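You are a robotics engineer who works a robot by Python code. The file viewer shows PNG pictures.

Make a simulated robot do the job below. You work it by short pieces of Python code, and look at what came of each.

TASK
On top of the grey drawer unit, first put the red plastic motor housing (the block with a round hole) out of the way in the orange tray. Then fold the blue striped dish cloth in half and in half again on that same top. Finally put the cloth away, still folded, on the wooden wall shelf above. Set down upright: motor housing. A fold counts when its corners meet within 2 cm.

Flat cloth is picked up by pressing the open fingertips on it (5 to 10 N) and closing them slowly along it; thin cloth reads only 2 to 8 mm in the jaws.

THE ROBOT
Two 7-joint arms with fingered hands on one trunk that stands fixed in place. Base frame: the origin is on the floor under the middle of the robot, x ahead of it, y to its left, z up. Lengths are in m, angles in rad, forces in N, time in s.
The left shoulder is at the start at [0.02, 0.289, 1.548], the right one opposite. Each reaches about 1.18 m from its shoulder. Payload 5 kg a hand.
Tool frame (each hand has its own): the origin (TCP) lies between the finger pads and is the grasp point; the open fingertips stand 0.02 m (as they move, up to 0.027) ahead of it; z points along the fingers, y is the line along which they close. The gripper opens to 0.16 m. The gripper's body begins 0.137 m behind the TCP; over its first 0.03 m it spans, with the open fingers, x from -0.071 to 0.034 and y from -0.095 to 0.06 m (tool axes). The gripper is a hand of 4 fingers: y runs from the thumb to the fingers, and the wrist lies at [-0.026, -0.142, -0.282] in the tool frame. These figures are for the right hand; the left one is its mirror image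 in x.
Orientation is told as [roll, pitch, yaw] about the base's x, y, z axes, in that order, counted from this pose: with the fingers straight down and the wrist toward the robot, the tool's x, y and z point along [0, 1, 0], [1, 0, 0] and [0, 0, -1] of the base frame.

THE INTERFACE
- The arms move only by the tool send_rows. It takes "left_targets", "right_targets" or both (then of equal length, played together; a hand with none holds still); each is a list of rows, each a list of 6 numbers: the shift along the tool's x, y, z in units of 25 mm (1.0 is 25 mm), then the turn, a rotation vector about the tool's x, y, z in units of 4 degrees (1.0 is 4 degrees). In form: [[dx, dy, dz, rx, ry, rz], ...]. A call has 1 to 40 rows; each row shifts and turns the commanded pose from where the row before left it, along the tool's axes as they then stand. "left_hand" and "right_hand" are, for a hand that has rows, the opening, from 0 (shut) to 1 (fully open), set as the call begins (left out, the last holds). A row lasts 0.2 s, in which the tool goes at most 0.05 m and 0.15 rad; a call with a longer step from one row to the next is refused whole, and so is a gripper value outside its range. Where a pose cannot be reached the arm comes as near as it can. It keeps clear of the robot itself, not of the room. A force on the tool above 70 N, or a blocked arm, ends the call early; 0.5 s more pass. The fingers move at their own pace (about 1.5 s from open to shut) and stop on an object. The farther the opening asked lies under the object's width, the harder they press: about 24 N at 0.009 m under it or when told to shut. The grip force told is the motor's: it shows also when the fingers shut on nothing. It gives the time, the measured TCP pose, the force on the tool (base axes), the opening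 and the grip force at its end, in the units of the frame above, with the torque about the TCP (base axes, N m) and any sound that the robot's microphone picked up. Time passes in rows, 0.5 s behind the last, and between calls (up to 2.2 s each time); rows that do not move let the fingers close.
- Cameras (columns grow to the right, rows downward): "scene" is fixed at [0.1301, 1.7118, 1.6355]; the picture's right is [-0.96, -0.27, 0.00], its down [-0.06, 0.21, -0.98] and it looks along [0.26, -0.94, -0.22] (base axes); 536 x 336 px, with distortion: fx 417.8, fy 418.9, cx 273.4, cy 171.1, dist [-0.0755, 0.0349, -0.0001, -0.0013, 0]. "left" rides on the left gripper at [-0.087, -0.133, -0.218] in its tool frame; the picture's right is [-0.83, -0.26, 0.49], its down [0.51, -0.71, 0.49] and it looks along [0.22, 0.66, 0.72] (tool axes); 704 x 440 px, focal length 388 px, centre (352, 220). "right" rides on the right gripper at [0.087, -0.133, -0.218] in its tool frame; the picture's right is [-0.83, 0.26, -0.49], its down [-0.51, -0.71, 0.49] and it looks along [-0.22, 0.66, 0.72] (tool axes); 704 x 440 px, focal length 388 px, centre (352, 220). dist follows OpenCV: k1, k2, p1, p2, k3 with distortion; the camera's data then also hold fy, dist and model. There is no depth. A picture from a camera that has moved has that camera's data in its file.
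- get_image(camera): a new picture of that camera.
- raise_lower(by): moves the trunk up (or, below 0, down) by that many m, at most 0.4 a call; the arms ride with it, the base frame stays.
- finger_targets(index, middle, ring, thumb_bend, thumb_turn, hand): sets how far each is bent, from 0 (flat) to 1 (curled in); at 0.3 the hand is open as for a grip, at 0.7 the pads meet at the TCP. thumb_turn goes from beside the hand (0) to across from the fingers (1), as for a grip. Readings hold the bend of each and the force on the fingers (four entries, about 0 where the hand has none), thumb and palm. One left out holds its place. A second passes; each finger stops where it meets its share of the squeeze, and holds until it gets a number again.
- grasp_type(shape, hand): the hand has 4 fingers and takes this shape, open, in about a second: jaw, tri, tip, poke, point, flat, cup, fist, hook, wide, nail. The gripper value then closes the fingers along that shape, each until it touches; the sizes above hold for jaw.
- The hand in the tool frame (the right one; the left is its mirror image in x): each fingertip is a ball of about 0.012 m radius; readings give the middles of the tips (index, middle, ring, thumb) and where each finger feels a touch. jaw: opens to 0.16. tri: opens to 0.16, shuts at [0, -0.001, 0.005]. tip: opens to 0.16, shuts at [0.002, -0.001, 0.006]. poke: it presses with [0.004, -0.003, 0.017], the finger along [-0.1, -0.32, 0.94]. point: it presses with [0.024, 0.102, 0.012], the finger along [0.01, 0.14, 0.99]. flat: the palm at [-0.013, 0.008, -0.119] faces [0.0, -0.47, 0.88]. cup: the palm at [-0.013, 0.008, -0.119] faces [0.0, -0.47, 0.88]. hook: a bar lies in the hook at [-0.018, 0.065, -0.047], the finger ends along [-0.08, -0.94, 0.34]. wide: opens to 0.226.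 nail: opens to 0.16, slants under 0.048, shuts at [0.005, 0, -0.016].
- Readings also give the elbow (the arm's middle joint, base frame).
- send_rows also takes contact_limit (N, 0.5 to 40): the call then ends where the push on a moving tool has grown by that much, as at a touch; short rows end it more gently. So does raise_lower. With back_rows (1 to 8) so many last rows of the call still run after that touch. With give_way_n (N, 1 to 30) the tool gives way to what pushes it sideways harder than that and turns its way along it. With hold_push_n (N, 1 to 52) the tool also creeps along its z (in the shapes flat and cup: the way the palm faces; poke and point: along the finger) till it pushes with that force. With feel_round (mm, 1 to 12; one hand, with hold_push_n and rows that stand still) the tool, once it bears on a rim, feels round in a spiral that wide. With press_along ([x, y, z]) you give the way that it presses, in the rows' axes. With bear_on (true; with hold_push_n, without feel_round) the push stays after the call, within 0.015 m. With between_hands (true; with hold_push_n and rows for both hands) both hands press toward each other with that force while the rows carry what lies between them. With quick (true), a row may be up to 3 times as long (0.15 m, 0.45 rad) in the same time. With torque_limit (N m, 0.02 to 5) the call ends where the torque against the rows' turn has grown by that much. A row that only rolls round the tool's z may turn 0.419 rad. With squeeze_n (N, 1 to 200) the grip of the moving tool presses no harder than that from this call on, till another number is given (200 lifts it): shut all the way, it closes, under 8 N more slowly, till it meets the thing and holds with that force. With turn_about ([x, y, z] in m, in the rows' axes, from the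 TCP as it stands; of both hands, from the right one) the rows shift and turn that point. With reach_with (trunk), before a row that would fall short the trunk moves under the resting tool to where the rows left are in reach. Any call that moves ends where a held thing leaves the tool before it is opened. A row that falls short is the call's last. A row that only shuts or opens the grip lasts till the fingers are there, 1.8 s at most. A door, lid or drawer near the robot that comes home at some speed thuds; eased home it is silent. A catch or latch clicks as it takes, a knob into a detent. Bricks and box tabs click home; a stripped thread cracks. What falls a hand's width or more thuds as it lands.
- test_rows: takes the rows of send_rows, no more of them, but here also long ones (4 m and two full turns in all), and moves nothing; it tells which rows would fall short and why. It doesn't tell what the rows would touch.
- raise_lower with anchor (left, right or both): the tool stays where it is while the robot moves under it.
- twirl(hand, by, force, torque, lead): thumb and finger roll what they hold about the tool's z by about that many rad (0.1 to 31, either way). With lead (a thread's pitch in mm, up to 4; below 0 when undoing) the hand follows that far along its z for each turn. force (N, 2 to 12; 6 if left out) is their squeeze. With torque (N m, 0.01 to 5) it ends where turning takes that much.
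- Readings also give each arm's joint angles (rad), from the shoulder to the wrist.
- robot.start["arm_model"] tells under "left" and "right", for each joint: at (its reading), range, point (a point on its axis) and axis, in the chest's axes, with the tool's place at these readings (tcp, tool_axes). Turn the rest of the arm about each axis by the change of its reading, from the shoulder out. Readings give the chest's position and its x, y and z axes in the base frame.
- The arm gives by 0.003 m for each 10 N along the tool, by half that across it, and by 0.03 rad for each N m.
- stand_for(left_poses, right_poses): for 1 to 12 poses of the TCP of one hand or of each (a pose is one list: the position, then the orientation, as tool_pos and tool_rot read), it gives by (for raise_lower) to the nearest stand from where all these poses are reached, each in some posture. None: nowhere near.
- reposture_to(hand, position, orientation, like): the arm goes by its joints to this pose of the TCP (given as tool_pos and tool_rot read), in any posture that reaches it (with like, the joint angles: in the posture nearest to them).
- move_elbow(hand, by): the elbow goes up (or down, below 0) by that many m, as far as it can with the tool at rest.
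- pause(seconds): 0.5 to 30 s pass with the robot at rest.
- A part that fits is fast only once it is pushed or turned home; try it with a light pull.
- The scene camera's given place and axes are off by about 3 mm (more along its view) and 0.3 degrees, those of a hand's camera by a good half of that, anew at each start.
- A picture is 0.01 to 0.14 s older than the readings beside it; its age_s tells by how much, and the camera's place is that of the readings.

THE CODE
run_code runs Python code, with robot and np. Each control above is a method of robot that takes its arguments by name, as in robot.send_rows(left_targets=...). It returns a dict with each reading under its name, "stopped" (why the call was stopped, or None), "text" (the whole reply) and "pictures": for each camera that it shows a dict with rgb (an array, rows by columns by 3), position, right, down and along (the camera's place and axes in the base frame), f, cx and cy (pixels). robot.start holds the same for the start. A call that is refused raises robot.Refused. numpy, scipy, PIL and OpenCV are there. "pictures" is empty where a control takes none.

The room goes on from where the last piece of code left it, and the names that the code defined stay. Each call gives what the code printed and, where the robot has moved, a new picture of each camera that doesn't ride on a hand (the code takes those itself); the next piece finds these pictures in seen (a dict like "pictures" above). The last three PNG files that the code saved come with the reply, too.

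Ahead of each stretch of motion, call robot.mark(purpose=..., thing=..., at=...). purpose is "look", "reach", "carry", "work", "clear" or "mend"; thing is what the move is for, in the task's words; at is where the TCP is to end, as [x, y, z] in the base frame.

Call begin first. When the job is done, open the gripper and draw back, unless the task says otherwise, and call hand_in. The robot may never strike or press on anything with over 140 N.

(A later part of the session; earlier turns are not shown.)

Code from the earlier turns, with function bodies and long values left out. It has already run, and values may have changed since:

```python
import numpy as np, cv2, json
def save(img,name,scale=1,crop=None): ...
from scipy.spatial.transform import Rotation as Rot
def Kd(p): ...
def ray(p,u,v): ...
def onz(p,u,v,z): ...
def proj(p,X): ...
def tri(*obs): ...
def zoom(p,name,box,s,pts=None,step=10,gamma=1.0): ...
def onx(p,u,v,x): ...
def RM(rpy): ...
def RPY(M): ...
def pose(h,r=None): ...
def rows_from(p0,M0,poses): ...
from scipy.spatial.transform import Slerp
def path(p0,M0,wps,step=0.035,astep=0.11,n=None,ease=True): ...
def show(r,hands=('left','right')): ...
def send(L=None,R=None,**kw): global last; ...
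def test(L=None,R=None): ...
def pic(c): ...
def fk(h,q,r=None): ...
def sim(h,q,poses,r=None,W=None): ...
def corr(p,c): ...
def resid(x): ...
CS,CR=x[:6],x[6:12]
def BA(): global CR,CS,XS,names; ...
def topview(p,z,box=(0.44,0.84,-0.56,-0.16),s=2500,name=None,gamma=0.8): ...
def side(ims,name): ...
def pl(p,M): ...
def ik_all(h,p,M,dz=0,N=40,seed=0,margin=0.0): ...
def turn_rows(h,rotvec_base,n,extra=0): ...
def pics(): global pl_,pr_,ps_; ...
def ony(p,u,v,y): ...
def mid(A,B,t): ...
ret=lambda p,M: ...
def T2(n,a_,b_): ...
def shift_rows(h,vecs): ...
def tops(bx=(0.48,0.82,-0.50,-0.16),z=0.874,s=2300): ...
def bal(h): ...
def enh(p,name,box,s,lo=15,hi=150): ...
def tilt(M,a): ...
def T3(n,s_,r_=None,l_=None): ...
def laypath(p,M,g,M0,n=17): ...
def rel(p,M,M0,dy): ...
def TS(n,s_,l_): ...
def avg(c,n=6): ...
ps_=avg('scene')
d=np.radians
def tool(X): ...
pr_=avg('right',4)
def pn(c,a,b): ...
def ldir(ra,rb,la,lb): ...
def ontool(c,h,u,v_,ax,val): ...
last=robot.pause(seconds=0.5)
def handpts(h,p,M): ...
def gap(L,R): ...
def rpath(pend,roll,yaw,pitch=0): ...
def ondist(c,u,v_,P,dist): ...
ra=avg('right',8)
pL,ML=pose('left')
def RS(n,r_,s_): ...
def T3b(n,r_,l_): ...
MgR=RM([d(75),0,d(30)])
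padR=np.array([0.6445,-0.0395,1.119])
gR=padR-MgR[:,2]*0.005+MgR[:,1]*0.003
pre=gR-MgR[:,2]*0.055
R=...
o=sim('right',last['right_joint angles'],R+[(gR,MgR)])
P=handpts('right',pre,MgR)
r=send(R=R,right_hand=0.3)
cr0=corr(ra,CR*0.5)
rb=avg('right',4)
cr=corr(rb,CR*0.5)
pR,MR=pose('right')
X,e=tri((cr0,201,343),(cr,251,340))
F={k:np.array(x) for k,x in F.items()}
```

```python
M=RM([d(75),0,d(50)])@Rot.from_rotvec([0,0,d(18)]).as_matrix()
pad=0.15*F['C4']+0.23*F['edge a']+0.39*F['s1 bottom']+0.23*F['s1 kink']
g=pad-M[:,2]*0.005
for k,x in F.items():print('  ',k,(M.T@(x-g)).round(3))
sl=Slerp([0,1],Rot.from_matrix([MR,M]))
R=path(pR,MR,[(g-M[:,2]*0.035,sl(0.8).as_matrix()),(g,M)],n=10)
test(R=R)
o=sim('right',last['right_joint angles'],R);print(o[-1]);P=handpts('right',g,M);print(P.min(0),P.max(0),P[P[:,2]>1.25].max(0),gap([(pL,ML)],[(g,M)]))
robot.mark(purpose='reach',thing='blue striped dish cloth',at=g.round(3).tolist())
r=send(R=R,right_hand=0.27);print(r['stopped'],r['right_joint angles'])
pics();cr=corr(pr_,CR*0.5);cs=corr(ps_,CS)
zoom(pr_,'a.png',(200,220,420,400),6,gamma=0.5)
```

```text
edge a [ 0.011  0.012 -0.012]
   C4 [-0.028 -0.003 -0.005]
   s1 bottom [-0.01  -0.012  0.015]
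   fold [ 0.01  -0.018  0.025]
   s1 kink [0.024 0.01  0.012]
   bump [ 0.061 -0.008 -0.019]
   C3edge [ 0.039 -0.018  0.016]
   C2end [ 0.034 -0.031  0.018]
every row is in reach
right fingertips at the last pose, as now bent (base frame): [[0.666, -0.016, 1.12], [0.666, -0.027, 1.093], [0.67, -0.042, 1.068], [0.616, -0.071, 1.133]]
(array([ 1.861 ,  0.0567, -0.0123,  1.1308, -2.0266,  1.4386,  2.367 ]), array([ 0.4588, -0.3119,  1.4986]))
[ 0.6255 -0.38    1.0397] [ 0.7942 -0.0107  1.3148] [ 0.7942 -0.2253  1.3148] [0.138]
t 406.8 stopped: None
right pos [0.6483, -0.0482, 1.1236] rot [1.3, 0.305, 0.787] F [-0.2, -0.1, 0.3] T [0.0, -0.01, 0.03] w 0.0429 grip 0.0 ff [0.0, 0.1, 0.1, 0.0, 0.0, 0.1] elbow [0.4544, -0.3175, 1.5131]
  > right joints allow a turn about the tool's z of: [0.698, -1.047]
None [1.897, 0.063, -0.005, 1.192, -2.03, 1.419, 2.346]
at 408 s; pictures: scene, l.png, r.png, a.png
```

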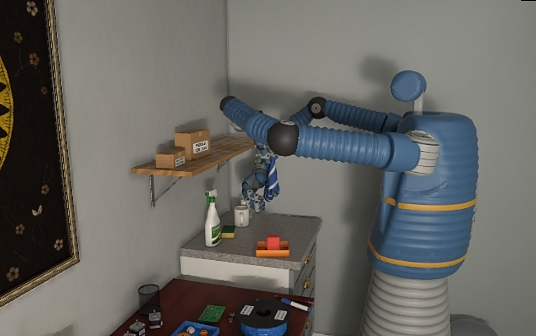

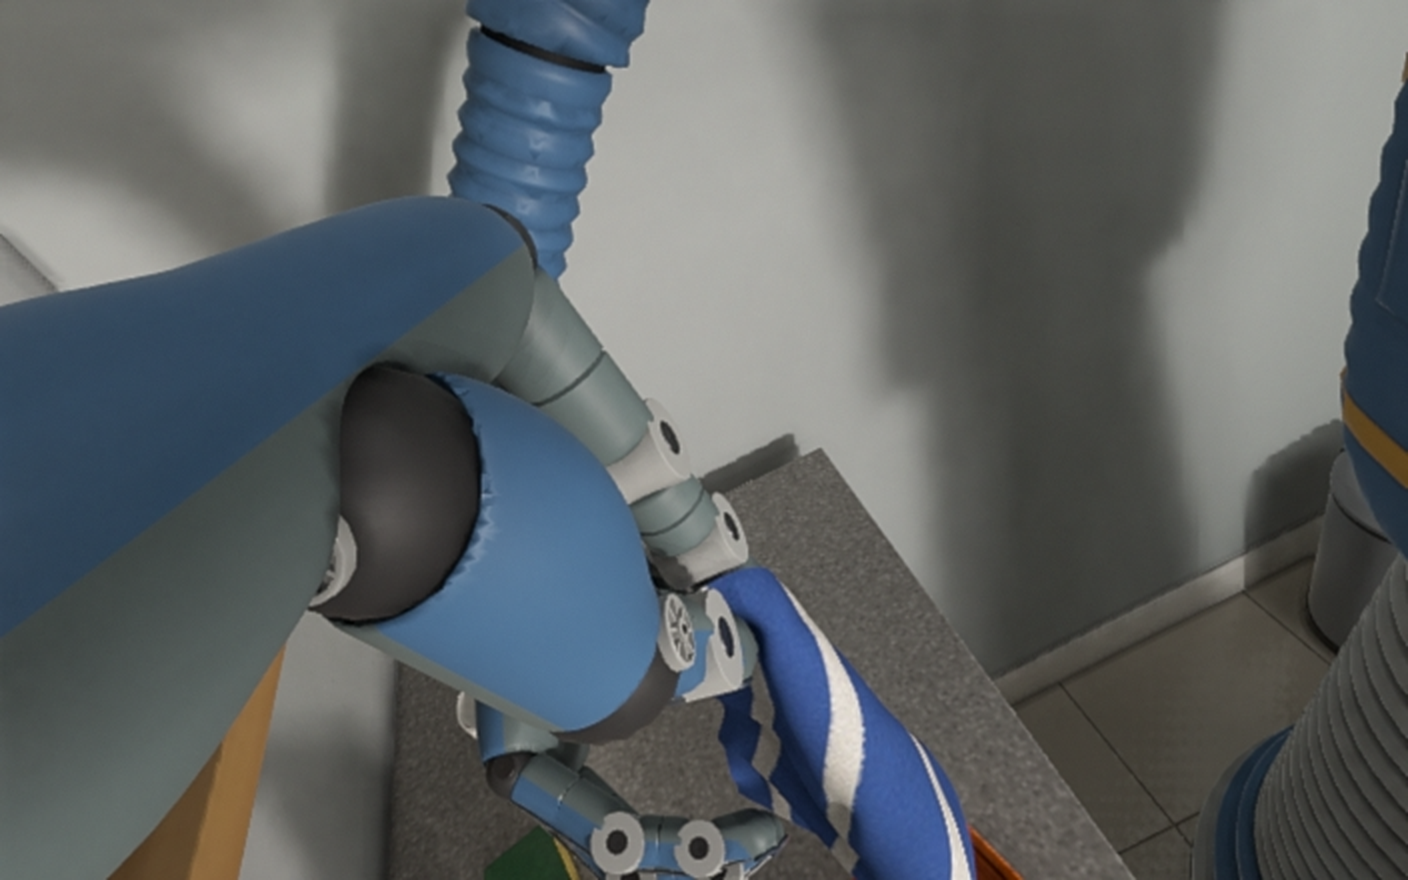

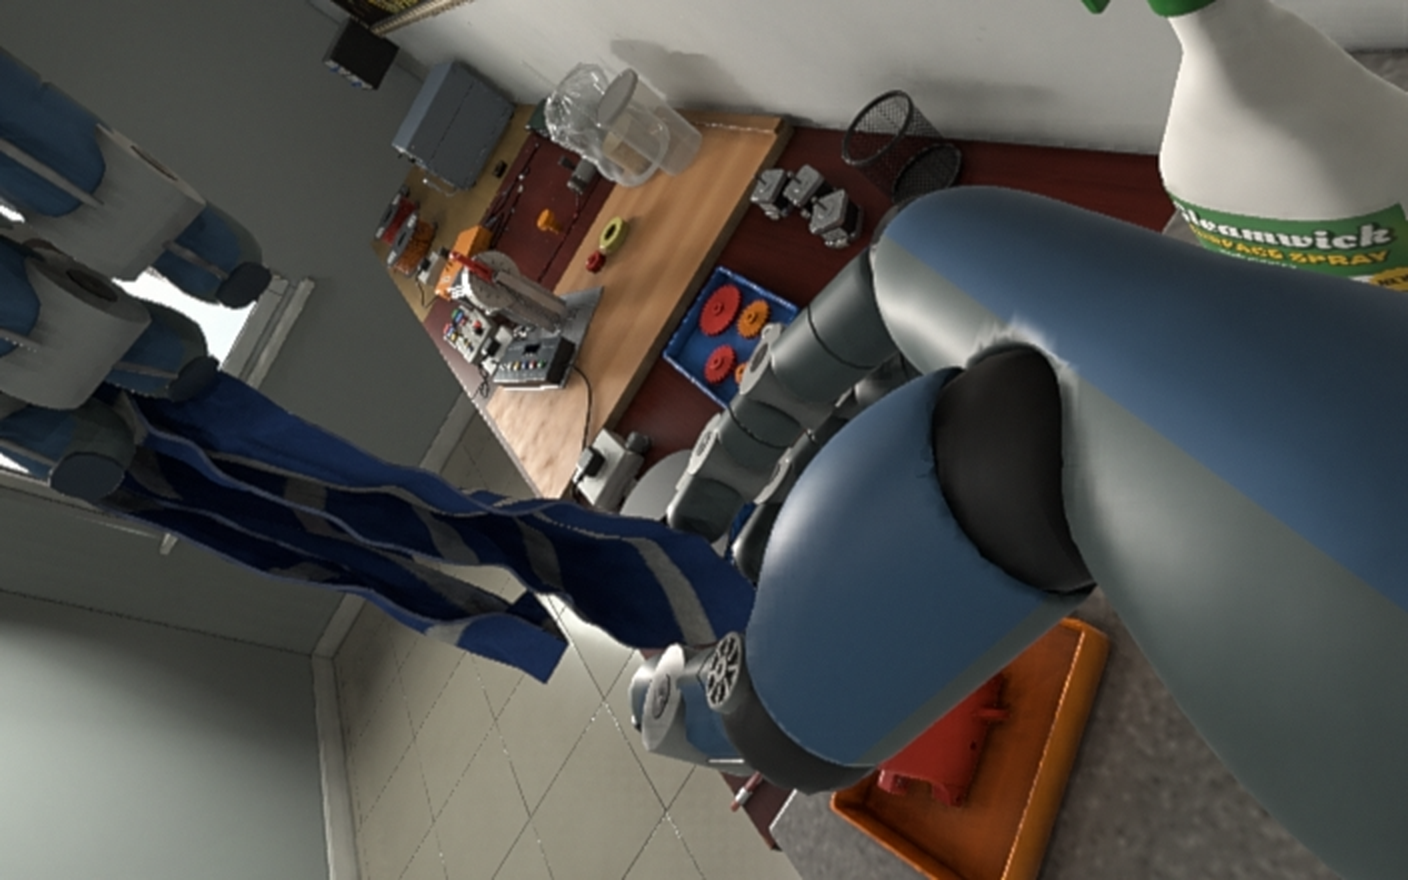

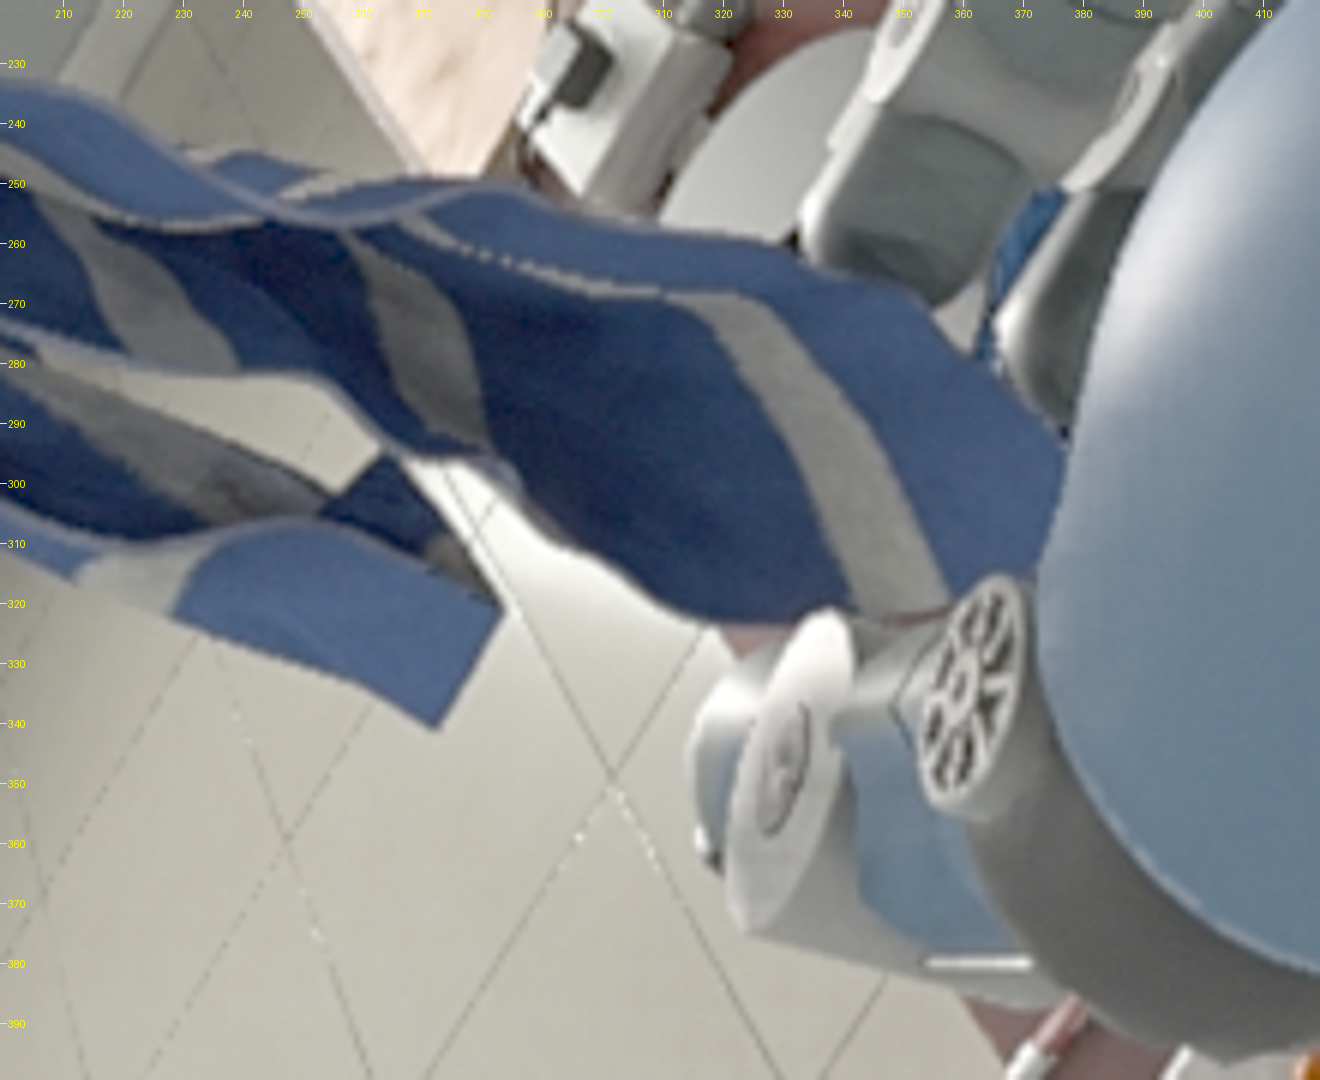

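```python
pR,MR=pose('right')
for k,x in F.items():print('  ',k,(MR.T@(x-pR)).round(3),proj(cr,x).round(0))
g2=pR+MR@np.array([0.003,0,0.004])
r=send(R=[(g2,MR)]*6,right_hand=0.0);print(r['stopped'],r['right_fingertips'])
pics();cr=corr(pr_,CR*0.5);cs=corr(ps_,CS)
zoom(pr_,'a.png',(200,220,420,400),6,gamma=0.5)
```

```text
edge a [ 0.011  0.012 -0.009] [[354. 269.]]
   C4 [-0.028 -0.003 -0.003] [[392. 317.]]
   s1 bottom [-0.011 -0.011  0.018] [[353. 325.]]
   fold [ 0.009 -0.018  0.027] [[320. 325.]]
   s1 kink [0.023 0.01  0.015] [[323. 275.]]
   bump [ 0.06  -0.008 -0.015] [[283. 252.]]
   C3edge [ 0.039 -0.017  0.019] [[288. 301.]]
   C2end [ 0.033 -0.031  0.021] [[286. 323.]]
t 412.8 stopped: None
right pos [0.643, -0.0447, 1.1249] rot [1.302, 0.305, 0.787] F [0.3, -0.1, -0.9] T [-0.03, 0.0, -0.01] w 0.0 grip 0.0 ff [0.0, 0.0, 0.0, 0.0, 0.0, 0.0] elbow [0.4554, -0.3149, 1.5179]
  > right joints allow a turn about the tool's z of: [0.698, -1.047]
None [[0.01, 0.0126, 0.0063], [-0.0204, 0.0082, 0.0066], [-0.0485, 0.0147, 0.0002], [-0.0001, -0.0122, 0.0047]]
at 415 s; pictures: scene, l.png, r.png, a.png
```

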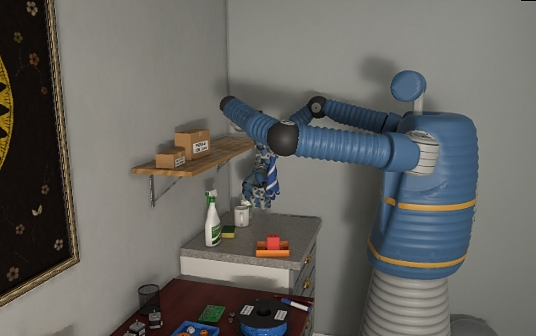

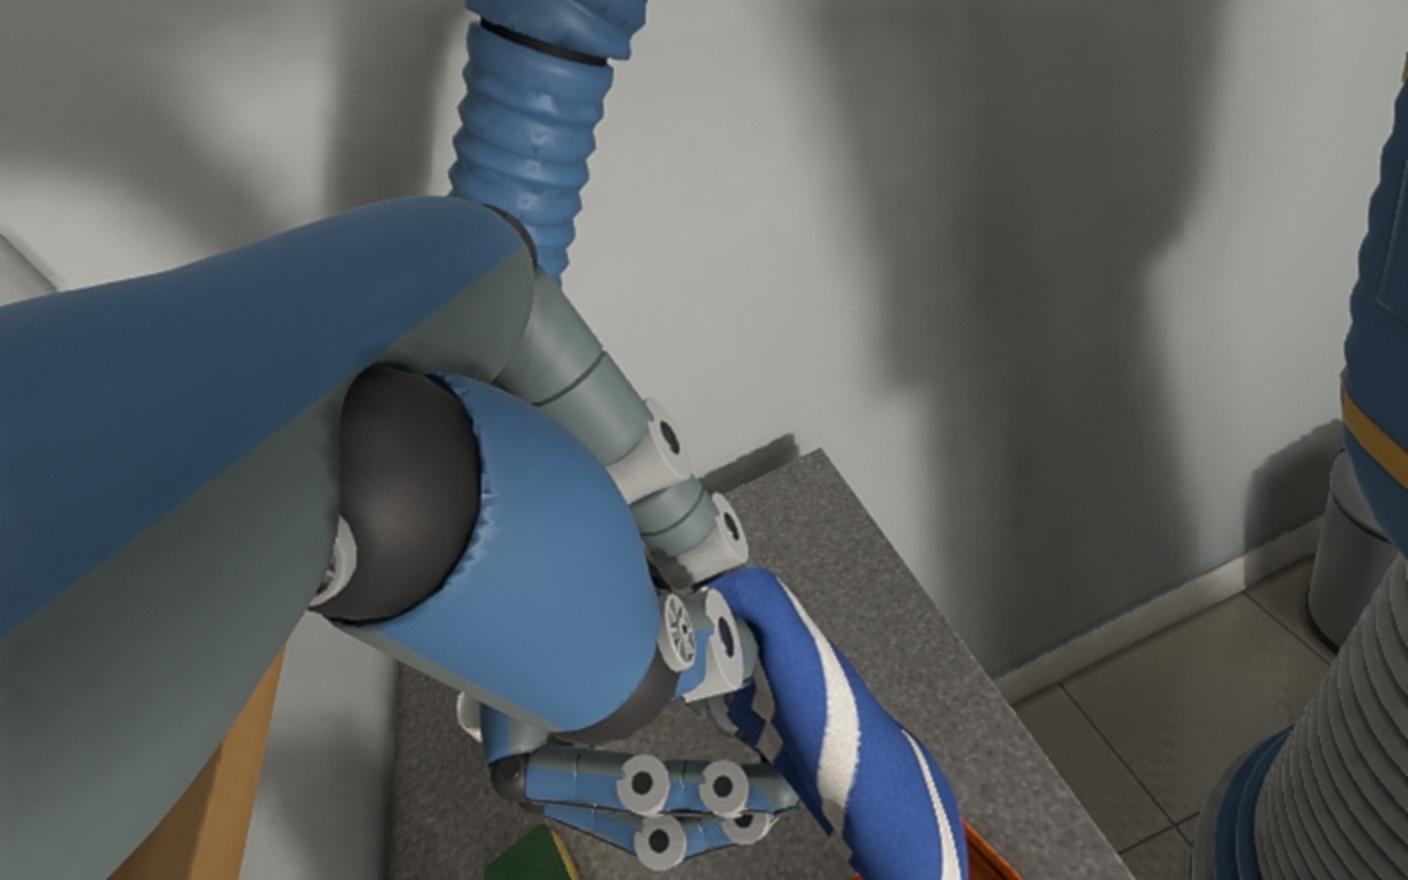

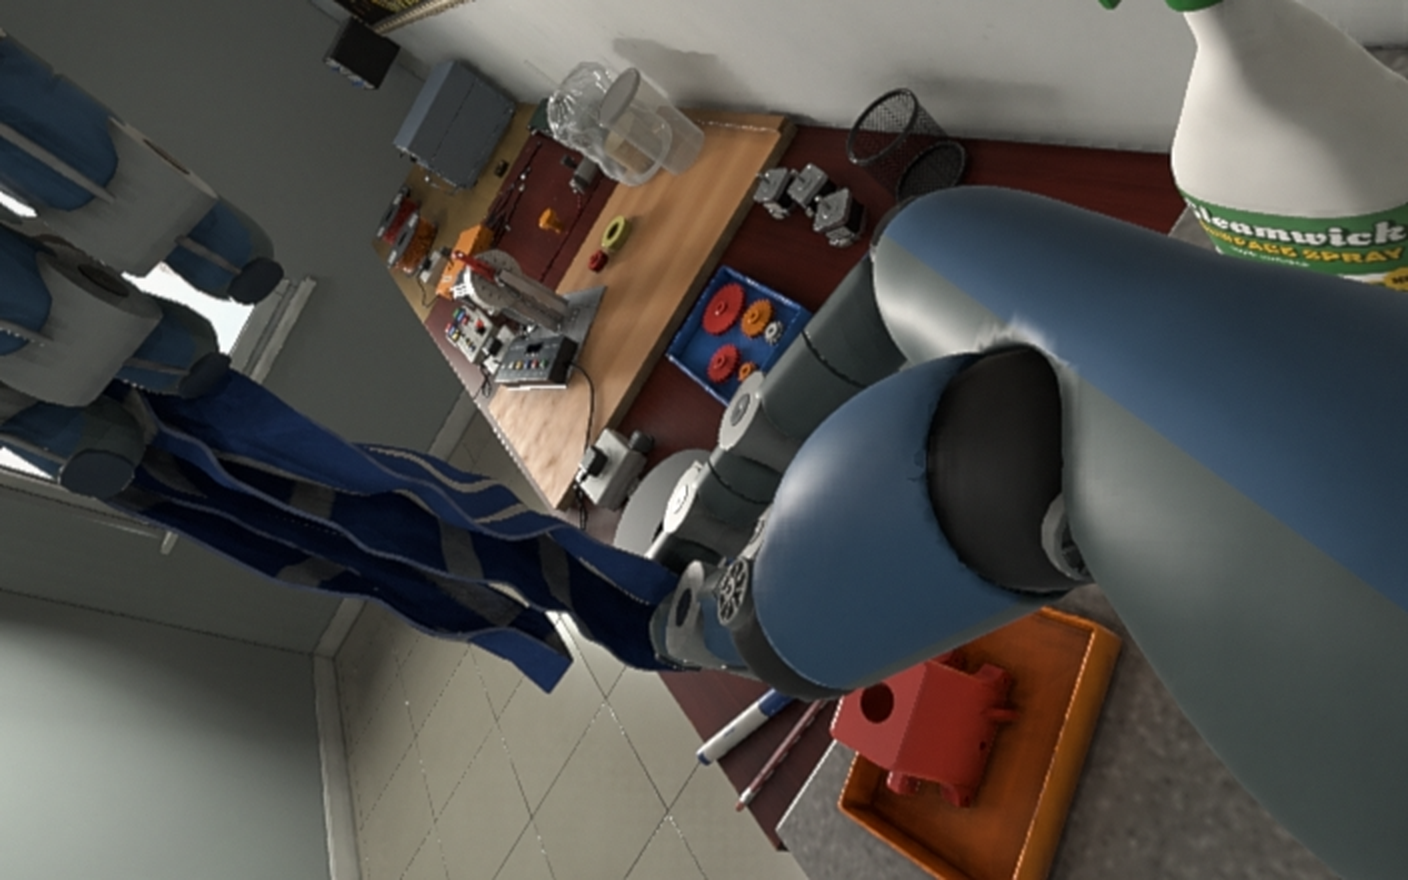

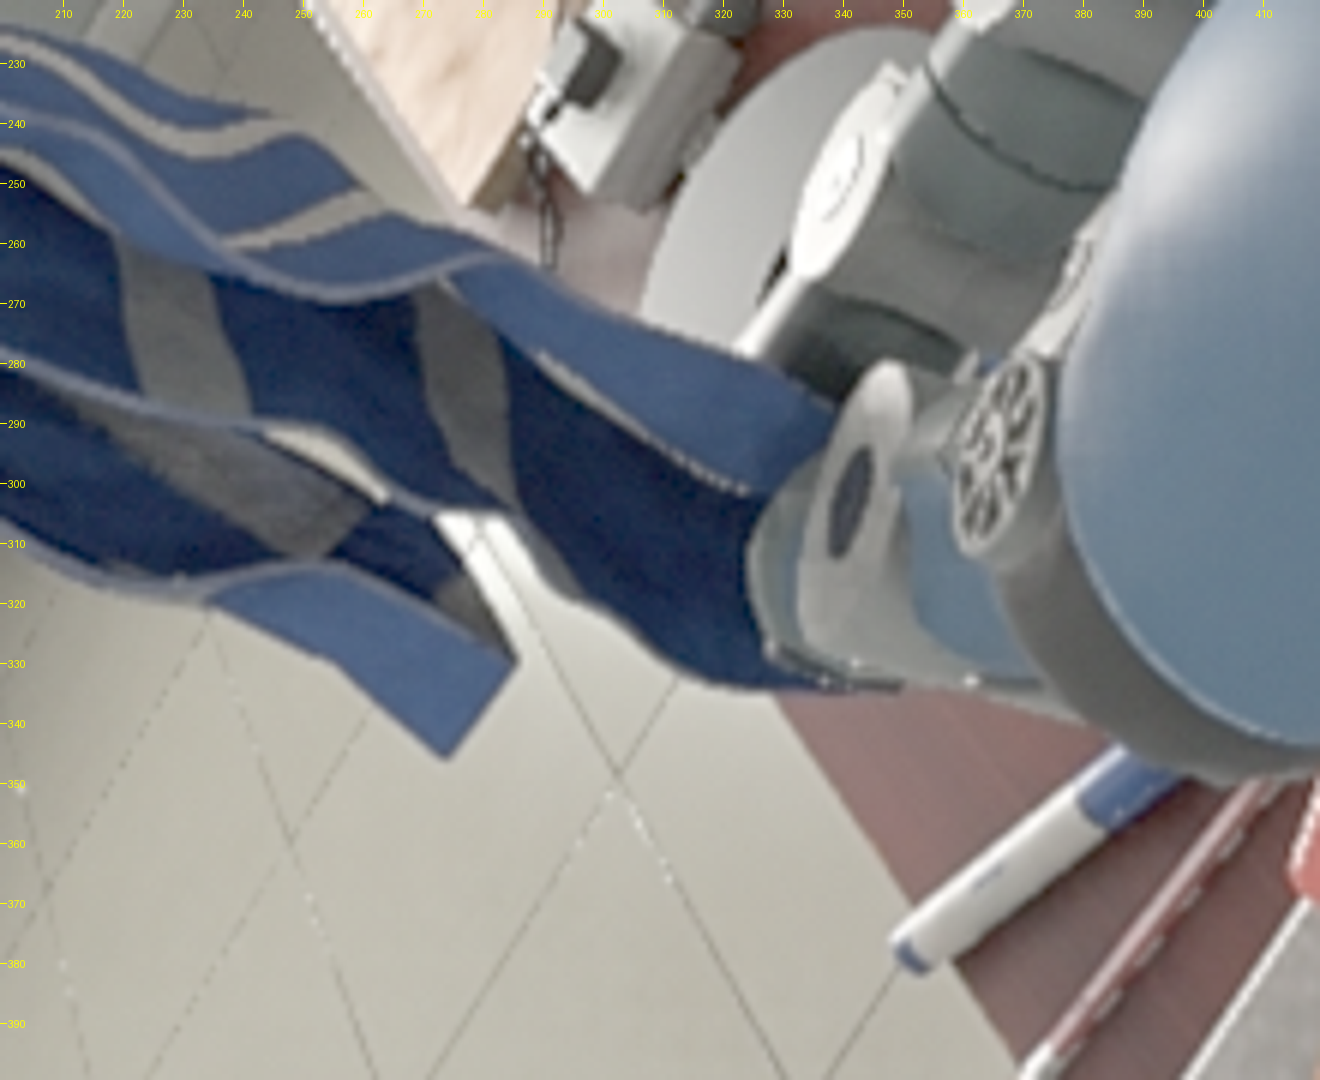

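```python
last=robot.pause(seconds=0.5);show(last,['left','right']);print(last['right_fingertips'])
pR,MR=pose('right');pL,ML=pose('left')
MRe=RM([d(12),-0.2,d(10)]);MLe=Rot.from_rotvec([0,0,d(5)]).as_matrix()@ML
pLe=np.array([0.62,-0.05,1.265]);rel0=pR-pL;rel1=np.array([-0.005,-0.170,0.03])
ang=np.arccos(rel0@rel1/np.linalg.norm(rel0)/np.linalg.norm(rel1));ax=np.cross(rel0,rel1);ax/=np.linalg.norm(ax)
slR=Slerp([0,0.4,1],Rot.from_matrix([MR,RM([d(55),0.05,d(15)]),MRe]));slL=Slerp([0,1],Rot.from_matrix([ML,MLe]))
n=18
w=np.ones(n);w[0]=w[-1]=0.3;w[1]=w[-2]=0.65;s=np.minimum(np.cumsum(w)/w.sum(),1)
L=[];R=[]
for x in s:
    q=pL+(pLe-pL)*np.array([x,x**2,x])
    rad=np.linalg.norm(rel0)+(np.linalg.norm(rel1)-np.linalg.norm(rel0))*min(1,2*x)
    R.append((q+Rot.from_rotvec(ax*ang*x).apply(rel0/np.linalg.norm(rel0))*rad,slR(x).as_matrix()));L.append((q,slL(x).as_matrix()))
test(L=L,R=R);print(gap(L,R))
o=sim('right',last['right_joint angles'],R)
for k in range(0,n,2):
    P=handpts('right',*R[k]);m=P[:,2]>1.25
    print(R[k][0].round(3),o[k][0].round(2),o[k][1].round(3),'miny',P[:,1].min().round(3),'maxx high',P[m,0].max().round(3))
print(o[-1])
```

```text
t 417.7 stopped: None
left pos [0.6272, 0.0002, 1.3025] rot [-0.207, -0.2, -1.658] F [-0.8, 0.3, -0.7] T [0.02, -0.02, -0.01] w 0.0001 grip 24.0 ff [0.0, 0.0, 0.0, 0.0, 0.1, 0.1] elbow [0.4212, 0.4744, 1.4703]
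right pos [0.643, -0.0448, 1.1249] rot [1.302, 0.305, 0.787] F [-0.1, 0.0, -0.5] T [0.02, -0.01, 0.02] w 0.0 grip 24.4 ff [0.0, 0.0, 0.0, 0.1, 0.0, 0.0] elbow [0.4554, -0.3149, 1.5179]
[[0.01, 0.0097, 0.0079], [-0.0185, 0.0062, 0.007], [-0.0477, 0.0064, -0.0002], [-0.0002, -0.0099, 0.0061]]
every row is in reach
left fingertips at the last pose, as now bent (base frame): [[0.606, -0.059, 1.262], [0.637, -0.057, 1.258], [0.665, -0.057, 1.256], [0.619, -0.04, 1.258]]
right fingertips at the last pose, as now bent (base frame): [[0.624, -0.206, 1.292], [0.626, -0.235, 1.286], [0.63, -0.264, 1.287], [0.607, -0.22, 1.288]]
[0.136, 0.132, 0.121, 0.113, 0.109, 0.109, 0.109, 0.107, 0.105, 0.104, 0.102, 0.1, 0.096, 0.095, 0.093, 0.086, 0.08, 0.077]
[ 0.643 -0.05   1.126] [ 1.9   0.07 -0.01  1.2  -2.02  1.4   2.33] [ 0.456 -0.317  1.514] miny -0.385 maxx high 0.783
[ 0.64  -0.076  1.134] [ 2.03  0.12 -0.03  1.41 -1.96  1.26  2.18] [ 0.436 -0.34   1.567] miny -0.416 maxx high 0.736
[ 0.637 -0.106  1.149] [ 2.17  0.18 -0.06  1.64 -1.86  1.09  1.99] [ 0.405 -0.369  1.623] miny -0.442 maxx high 0.698
[ 0.634 -0.134  1.168] [ 2.31  0.25 -0.07  1.84 -1.71  0.94  1.77] [ 0.366 -0.399  1.669] miny -0.457 maxx high 0.726
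[ 0.63  -0.157  1.19 ] [ 2.44  0.24 -0.11  1.95 -1.64  0.83  1.65] [ 0.328 -0.394  1.714] miny -0.46 maxx high 0.717
[ 0.627 -0.18   1.214] [ 2.57  0.19 -0.15  2.03 -1.59  0.74  1.56] [ 0.288 -0.374  1.754] miny -0.456 maxx high 0.714
[ 0.623 -0.198  1.241] [ 2.69  0.12 -0.17  2.11 -1.52  0.65  1.46] [ 0.246 -0.346  1.788] miny -0.444 maxx high 0.714
[ 0.619 -0.211  1.268] [ 2.81  0.04 -0.18  2.18 -1.42  0.56  1.36] [ 0.202 -0.309  1.814] miny -0.424 maxx high 0.704
[ 0.616 -0.219  1.291] [ 2.89 -0.05 -0.18  2.23 -1.32  0.51  1.26] [ 0.168 -0.268  1.828] miny -0.401 maxx high 0.695
(array([ 2.9033, -0.071 , -0.1757,  2.2373, -1.2969,  0.5071,  1.2438]), array([ 0.1615, -0.2597,  1.8292]))
at 418 s; pictures: scene
```

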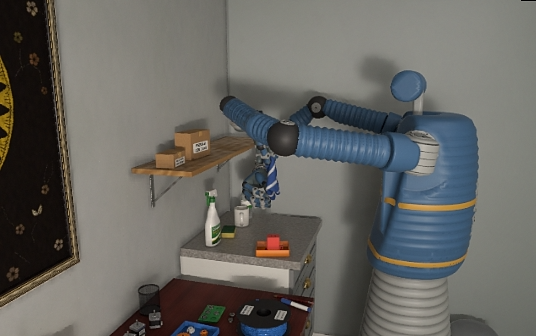

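```python
MRe=RM([d(14),-0.2,d(20)])
pLe=np.array([0.635,-0.05,1.24]);rel1=np.array([0.0,-0.170,0.028])
ang=np.arccos(rel0@rel1/np.linalg.norm(rel0)/np.linalg.norm(rel1));ax=np.cross(rel0,rel1);ax/=np.linalg.norm(ax)
slR=Slerp([0,0.4,1],Rot.from_matrix([MR,RM([d(55),0.05,d(22)]),MRe]))
L=[];R=[]
for x in s:
    q=pL+(pLe-pL)*np.array([x**2,x**2,x**1.5])
    rad=np.linalg.norm(rel0)+(np.linalg.norm(rel1)-np.linalg.norm(rel0))*min(1,2*x)
    R.append((q+Rot.from_rotvec(ax*ang*x).apply(rel0/np.linalg.norm(rel0))*rad,slR(x).as_matrix()));L.append((q,slL(x).as_matrix()))
t_=robot.test_rows(left_targets=rows_from(pL,ML,L),right_targets=rows_from(pR,MR,R))['text'];print(t_[:200]);print(min(gap(L,R)))
o=sim('right',last['right_joint angles'],R);print(o[-1],min(e[1] for q,e in o),min(handpts('right',*a)[:,1].min() for a in R))
assert 'every row is in reach' in t_ and min(gap(L,R))>0.05
robot.mark(purpose='mend',thing='blue striped dish cloth',at=R[-1][0].round(3).tolist())
r=send(L=L,R=R);print(r['stopped'],r['right_joint angles'],r['left_joint angles'])
pics();cr=corr(pr_,CR*0.5);cs=corr(ps_,CS)
```

```text
every row is in reach
left fingertips at the last pose, as now bent (base frame): [[0.621, -0.059, 1.237], [0.652, -0.057, 1.233], [0.68, -0.057, 1.232], [0.635, -0.039, 1.234]]
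right fingertips at th
0.076
(array([ 2.7833,  0.0863, -0.1632,  2.1193, -1.5041,  0.561 ,  1.2203]), array([ 0.211 , -0.3295,  1.8083])) -0.39117277698549396 -0.47409060382436635
t 425.2 stopped: None
left pos [0.6349, -0.0496, 1.2423] rot [-0.21, -0.197, -1.579] F [-0.2, -2.3, -0.3] T [-0.04, -0.02, -0.04] w 0.0001 grip 24.0 ff [0.0, 0.1, 0.0, 0.0, 0.0, 0.0] elbow [0.435, 0.4516, 1.4442]
right pos [0.6355, -0.2202, 1.2693] rot [0.239, -0.199, 0.348] F [-0.1, 2.0, -0.3] T [-0.03, -0.04, -0.04] w 0.0 grip 23.8 ff [0.0, 0.1, 0.0, 0.0, 0.0, 0.0] elbow [0.1972, -0.322, 1.8096]
  > left joints allow a turn about the tool's z of: [1.047, -3.491]
  > right joints allow a turn about the tool's z of: [4.014, -3.491]
None [2.81, 0.068, -0.166, 2.143, -1.489, 0.565, 1.213] [1.669, 0.449, 1.607, 1.375, -0.806, -1.122, -0.733]
at 427 s; pictures: scene, l.png, r.png
```

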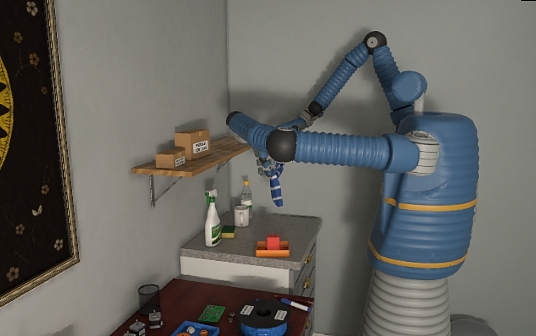

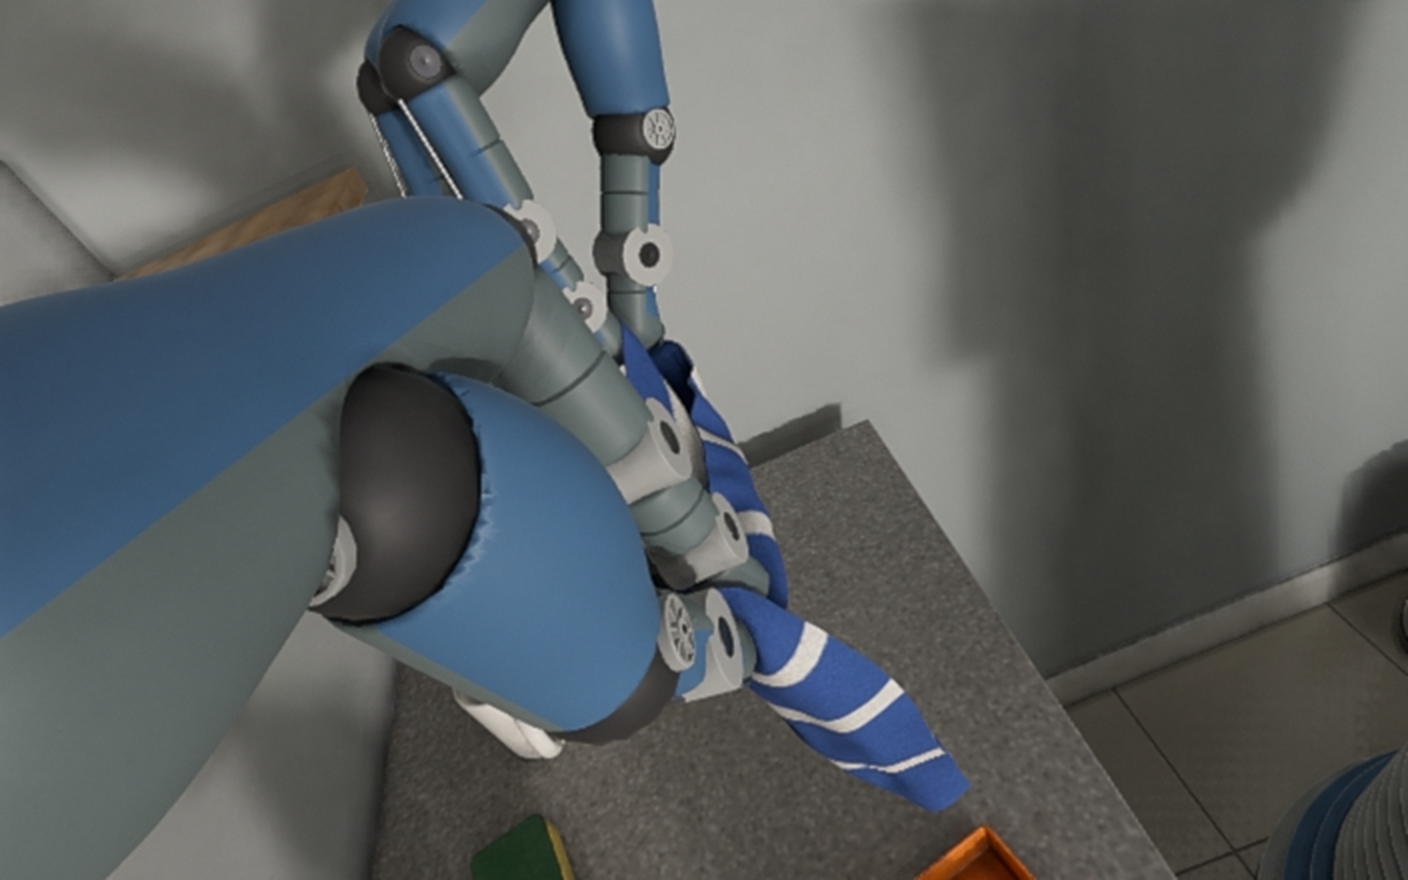

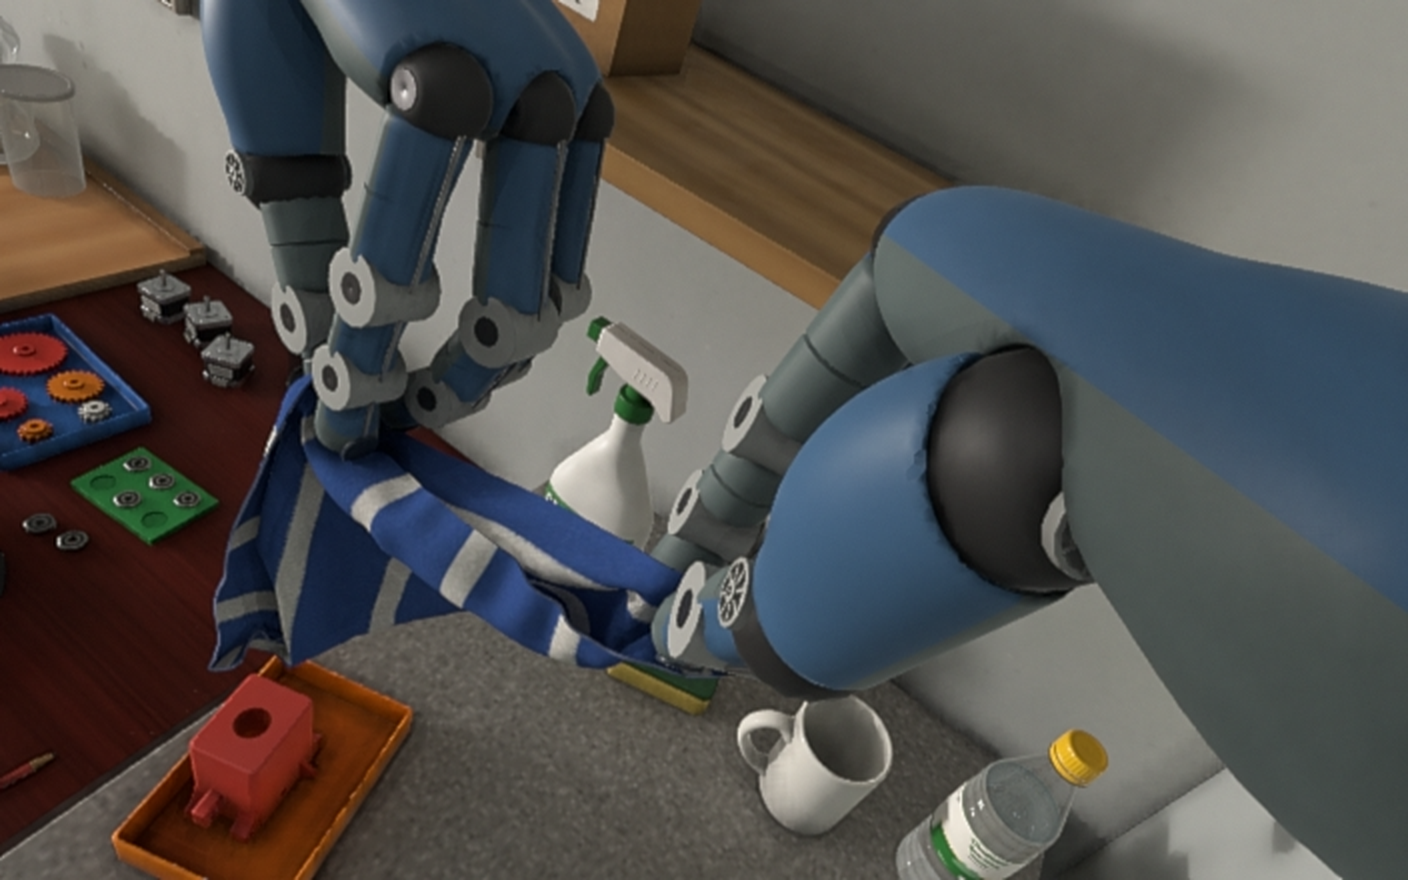

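```python
robot.mark(purpose='mend',thing='blue striped dish cloth',at=pose('left')[0].round(3).tolist())
print(last['left_bend'])
last=robot.finger_targets(index=0.58,hand='left');show(last,['left','right']);print(last['left_fingertips'],last['left_bend'])
pics();cr=corr(pr_,CR*0.5);cs=corr(ps_,CS)
```

```text
[0.67, 0.71, 0.71, 0.7, 1.0]
t 428.6 stopped: None
left pos [0.634, -0.049, 1.2407] rot [-0.208, -0.197, -1.577] F [-0.4, -1.1, -1.0] T [0.0, -0.01, 0.0] w 0.0135 grip 0.0 ff [0.0, 0.1, 0.1, 0.0, 0.0, 0.0] elbow [0.435, 0.4516, 1.4442]
right pos [0.6355, -0.2206, 1.2692] rot [0.243, -0.2, 0.35] F [-0.2, 0.7, -0.8] T [0.0, -0.01, 0.01] w 0.0 grip 24.5 ff [0.0, 0.0, 0.0, 0.0, 0.0, 0.0] elbow [0.1977, -0.3261, 1.8086]
[[-0.0102, 0.0298, 0.0119], [0.0201, 0.0087, 0.0074], [0.0478, 0.0055, 0.0006], [-0.0038, 0.0049, 0.0004]] [0.55, 0.7, 0.71, 0.72, 1.0]
at 430 s; pictures: scene, l.png, r.png
```

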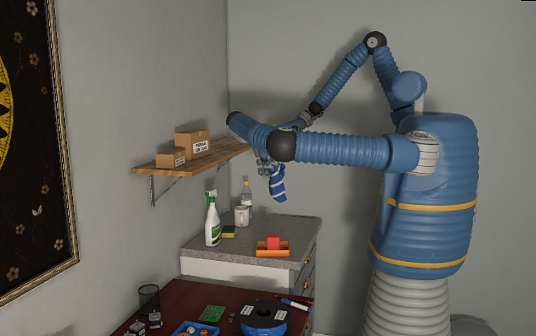

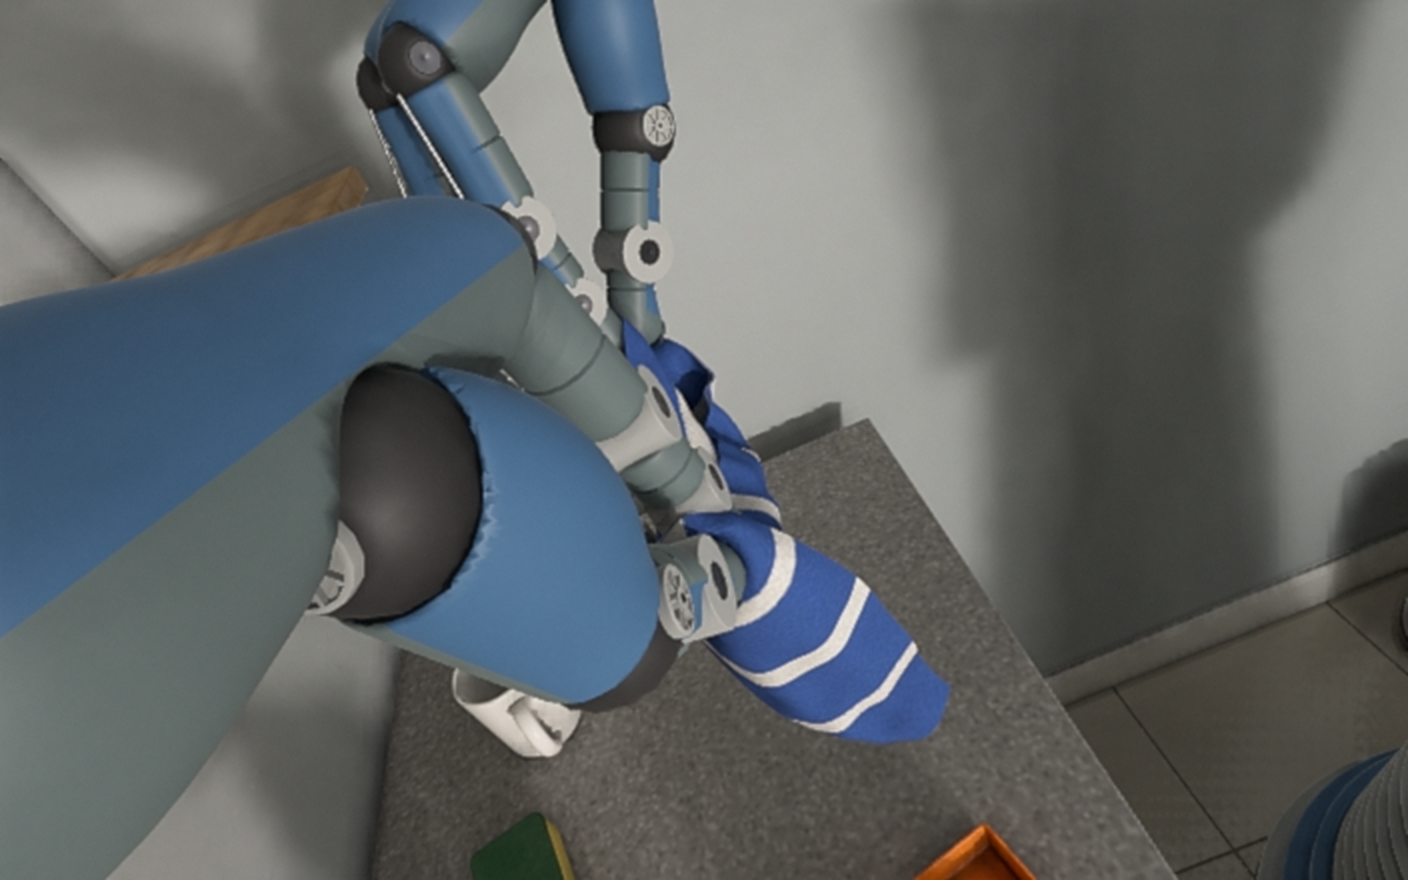

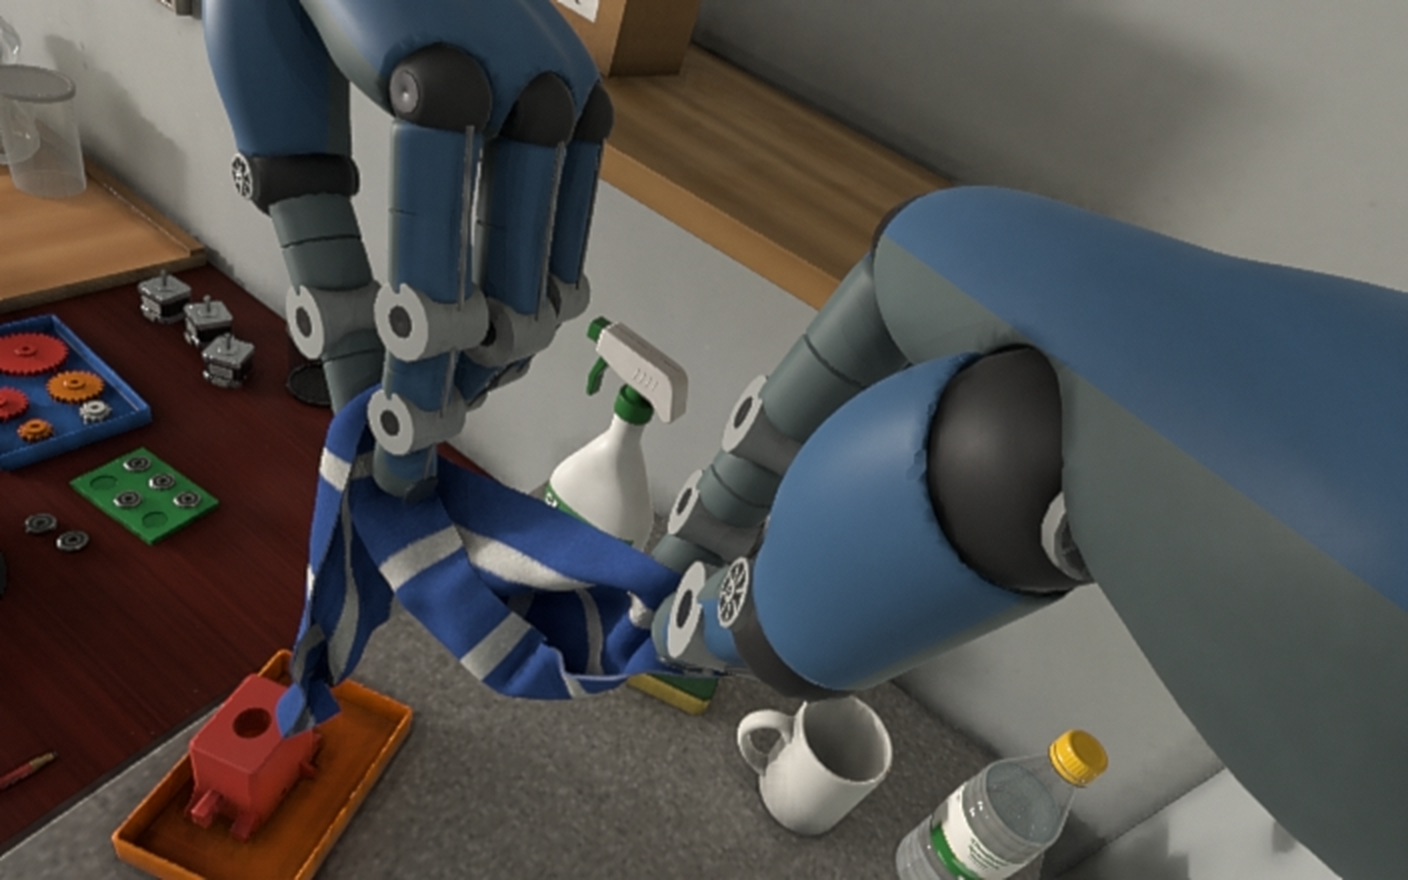

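```python
last=robot.finger_targets(index=0.42,hand='left');show(last,['left','right']);print(last['left_fingertips'],last['left_bend'])
pics();cr=corr(pr_,CR*0.5);cs=corr(ps_,CS)
```

```text
t 433.9 stopped: None
left pos [0.634, -0.049, 1.2406] rot [-0.206, -0.197, -1.578] F [0.0, -0.1, 0.5] T [-0.01, -0.02, 0.01] w 0.0411 grip 0.1 ff [0.0, 0.0, 0.1, 0.1, 0.0, 0.0] elbow [0.435, 0.4516, 1.4442]
right pos [0.6354, -0.2206, 1.2693] rot [0.243, -0.2, 0.35] F [0.0, -0.5, 0.1] T [0.0, -0.03, 0.0] w 0.0 grip 24.4 ff [0.0, 0.0, 0.0, 0.0, 0.1, 0.1] elbow [0.1977, -0.3261, 1.8086]
[[-0.0102, 0.0675, 0.0058], [0.0194, 0.0038, 0.0042], [0.0478, 0.0055, 0.0006], [-0.006, 0.0125, -0.0039]] [0.42, 0.72, 0.71, 0.74, 1.0]
at 435 s; pictures: scene, l.png, r.png
```

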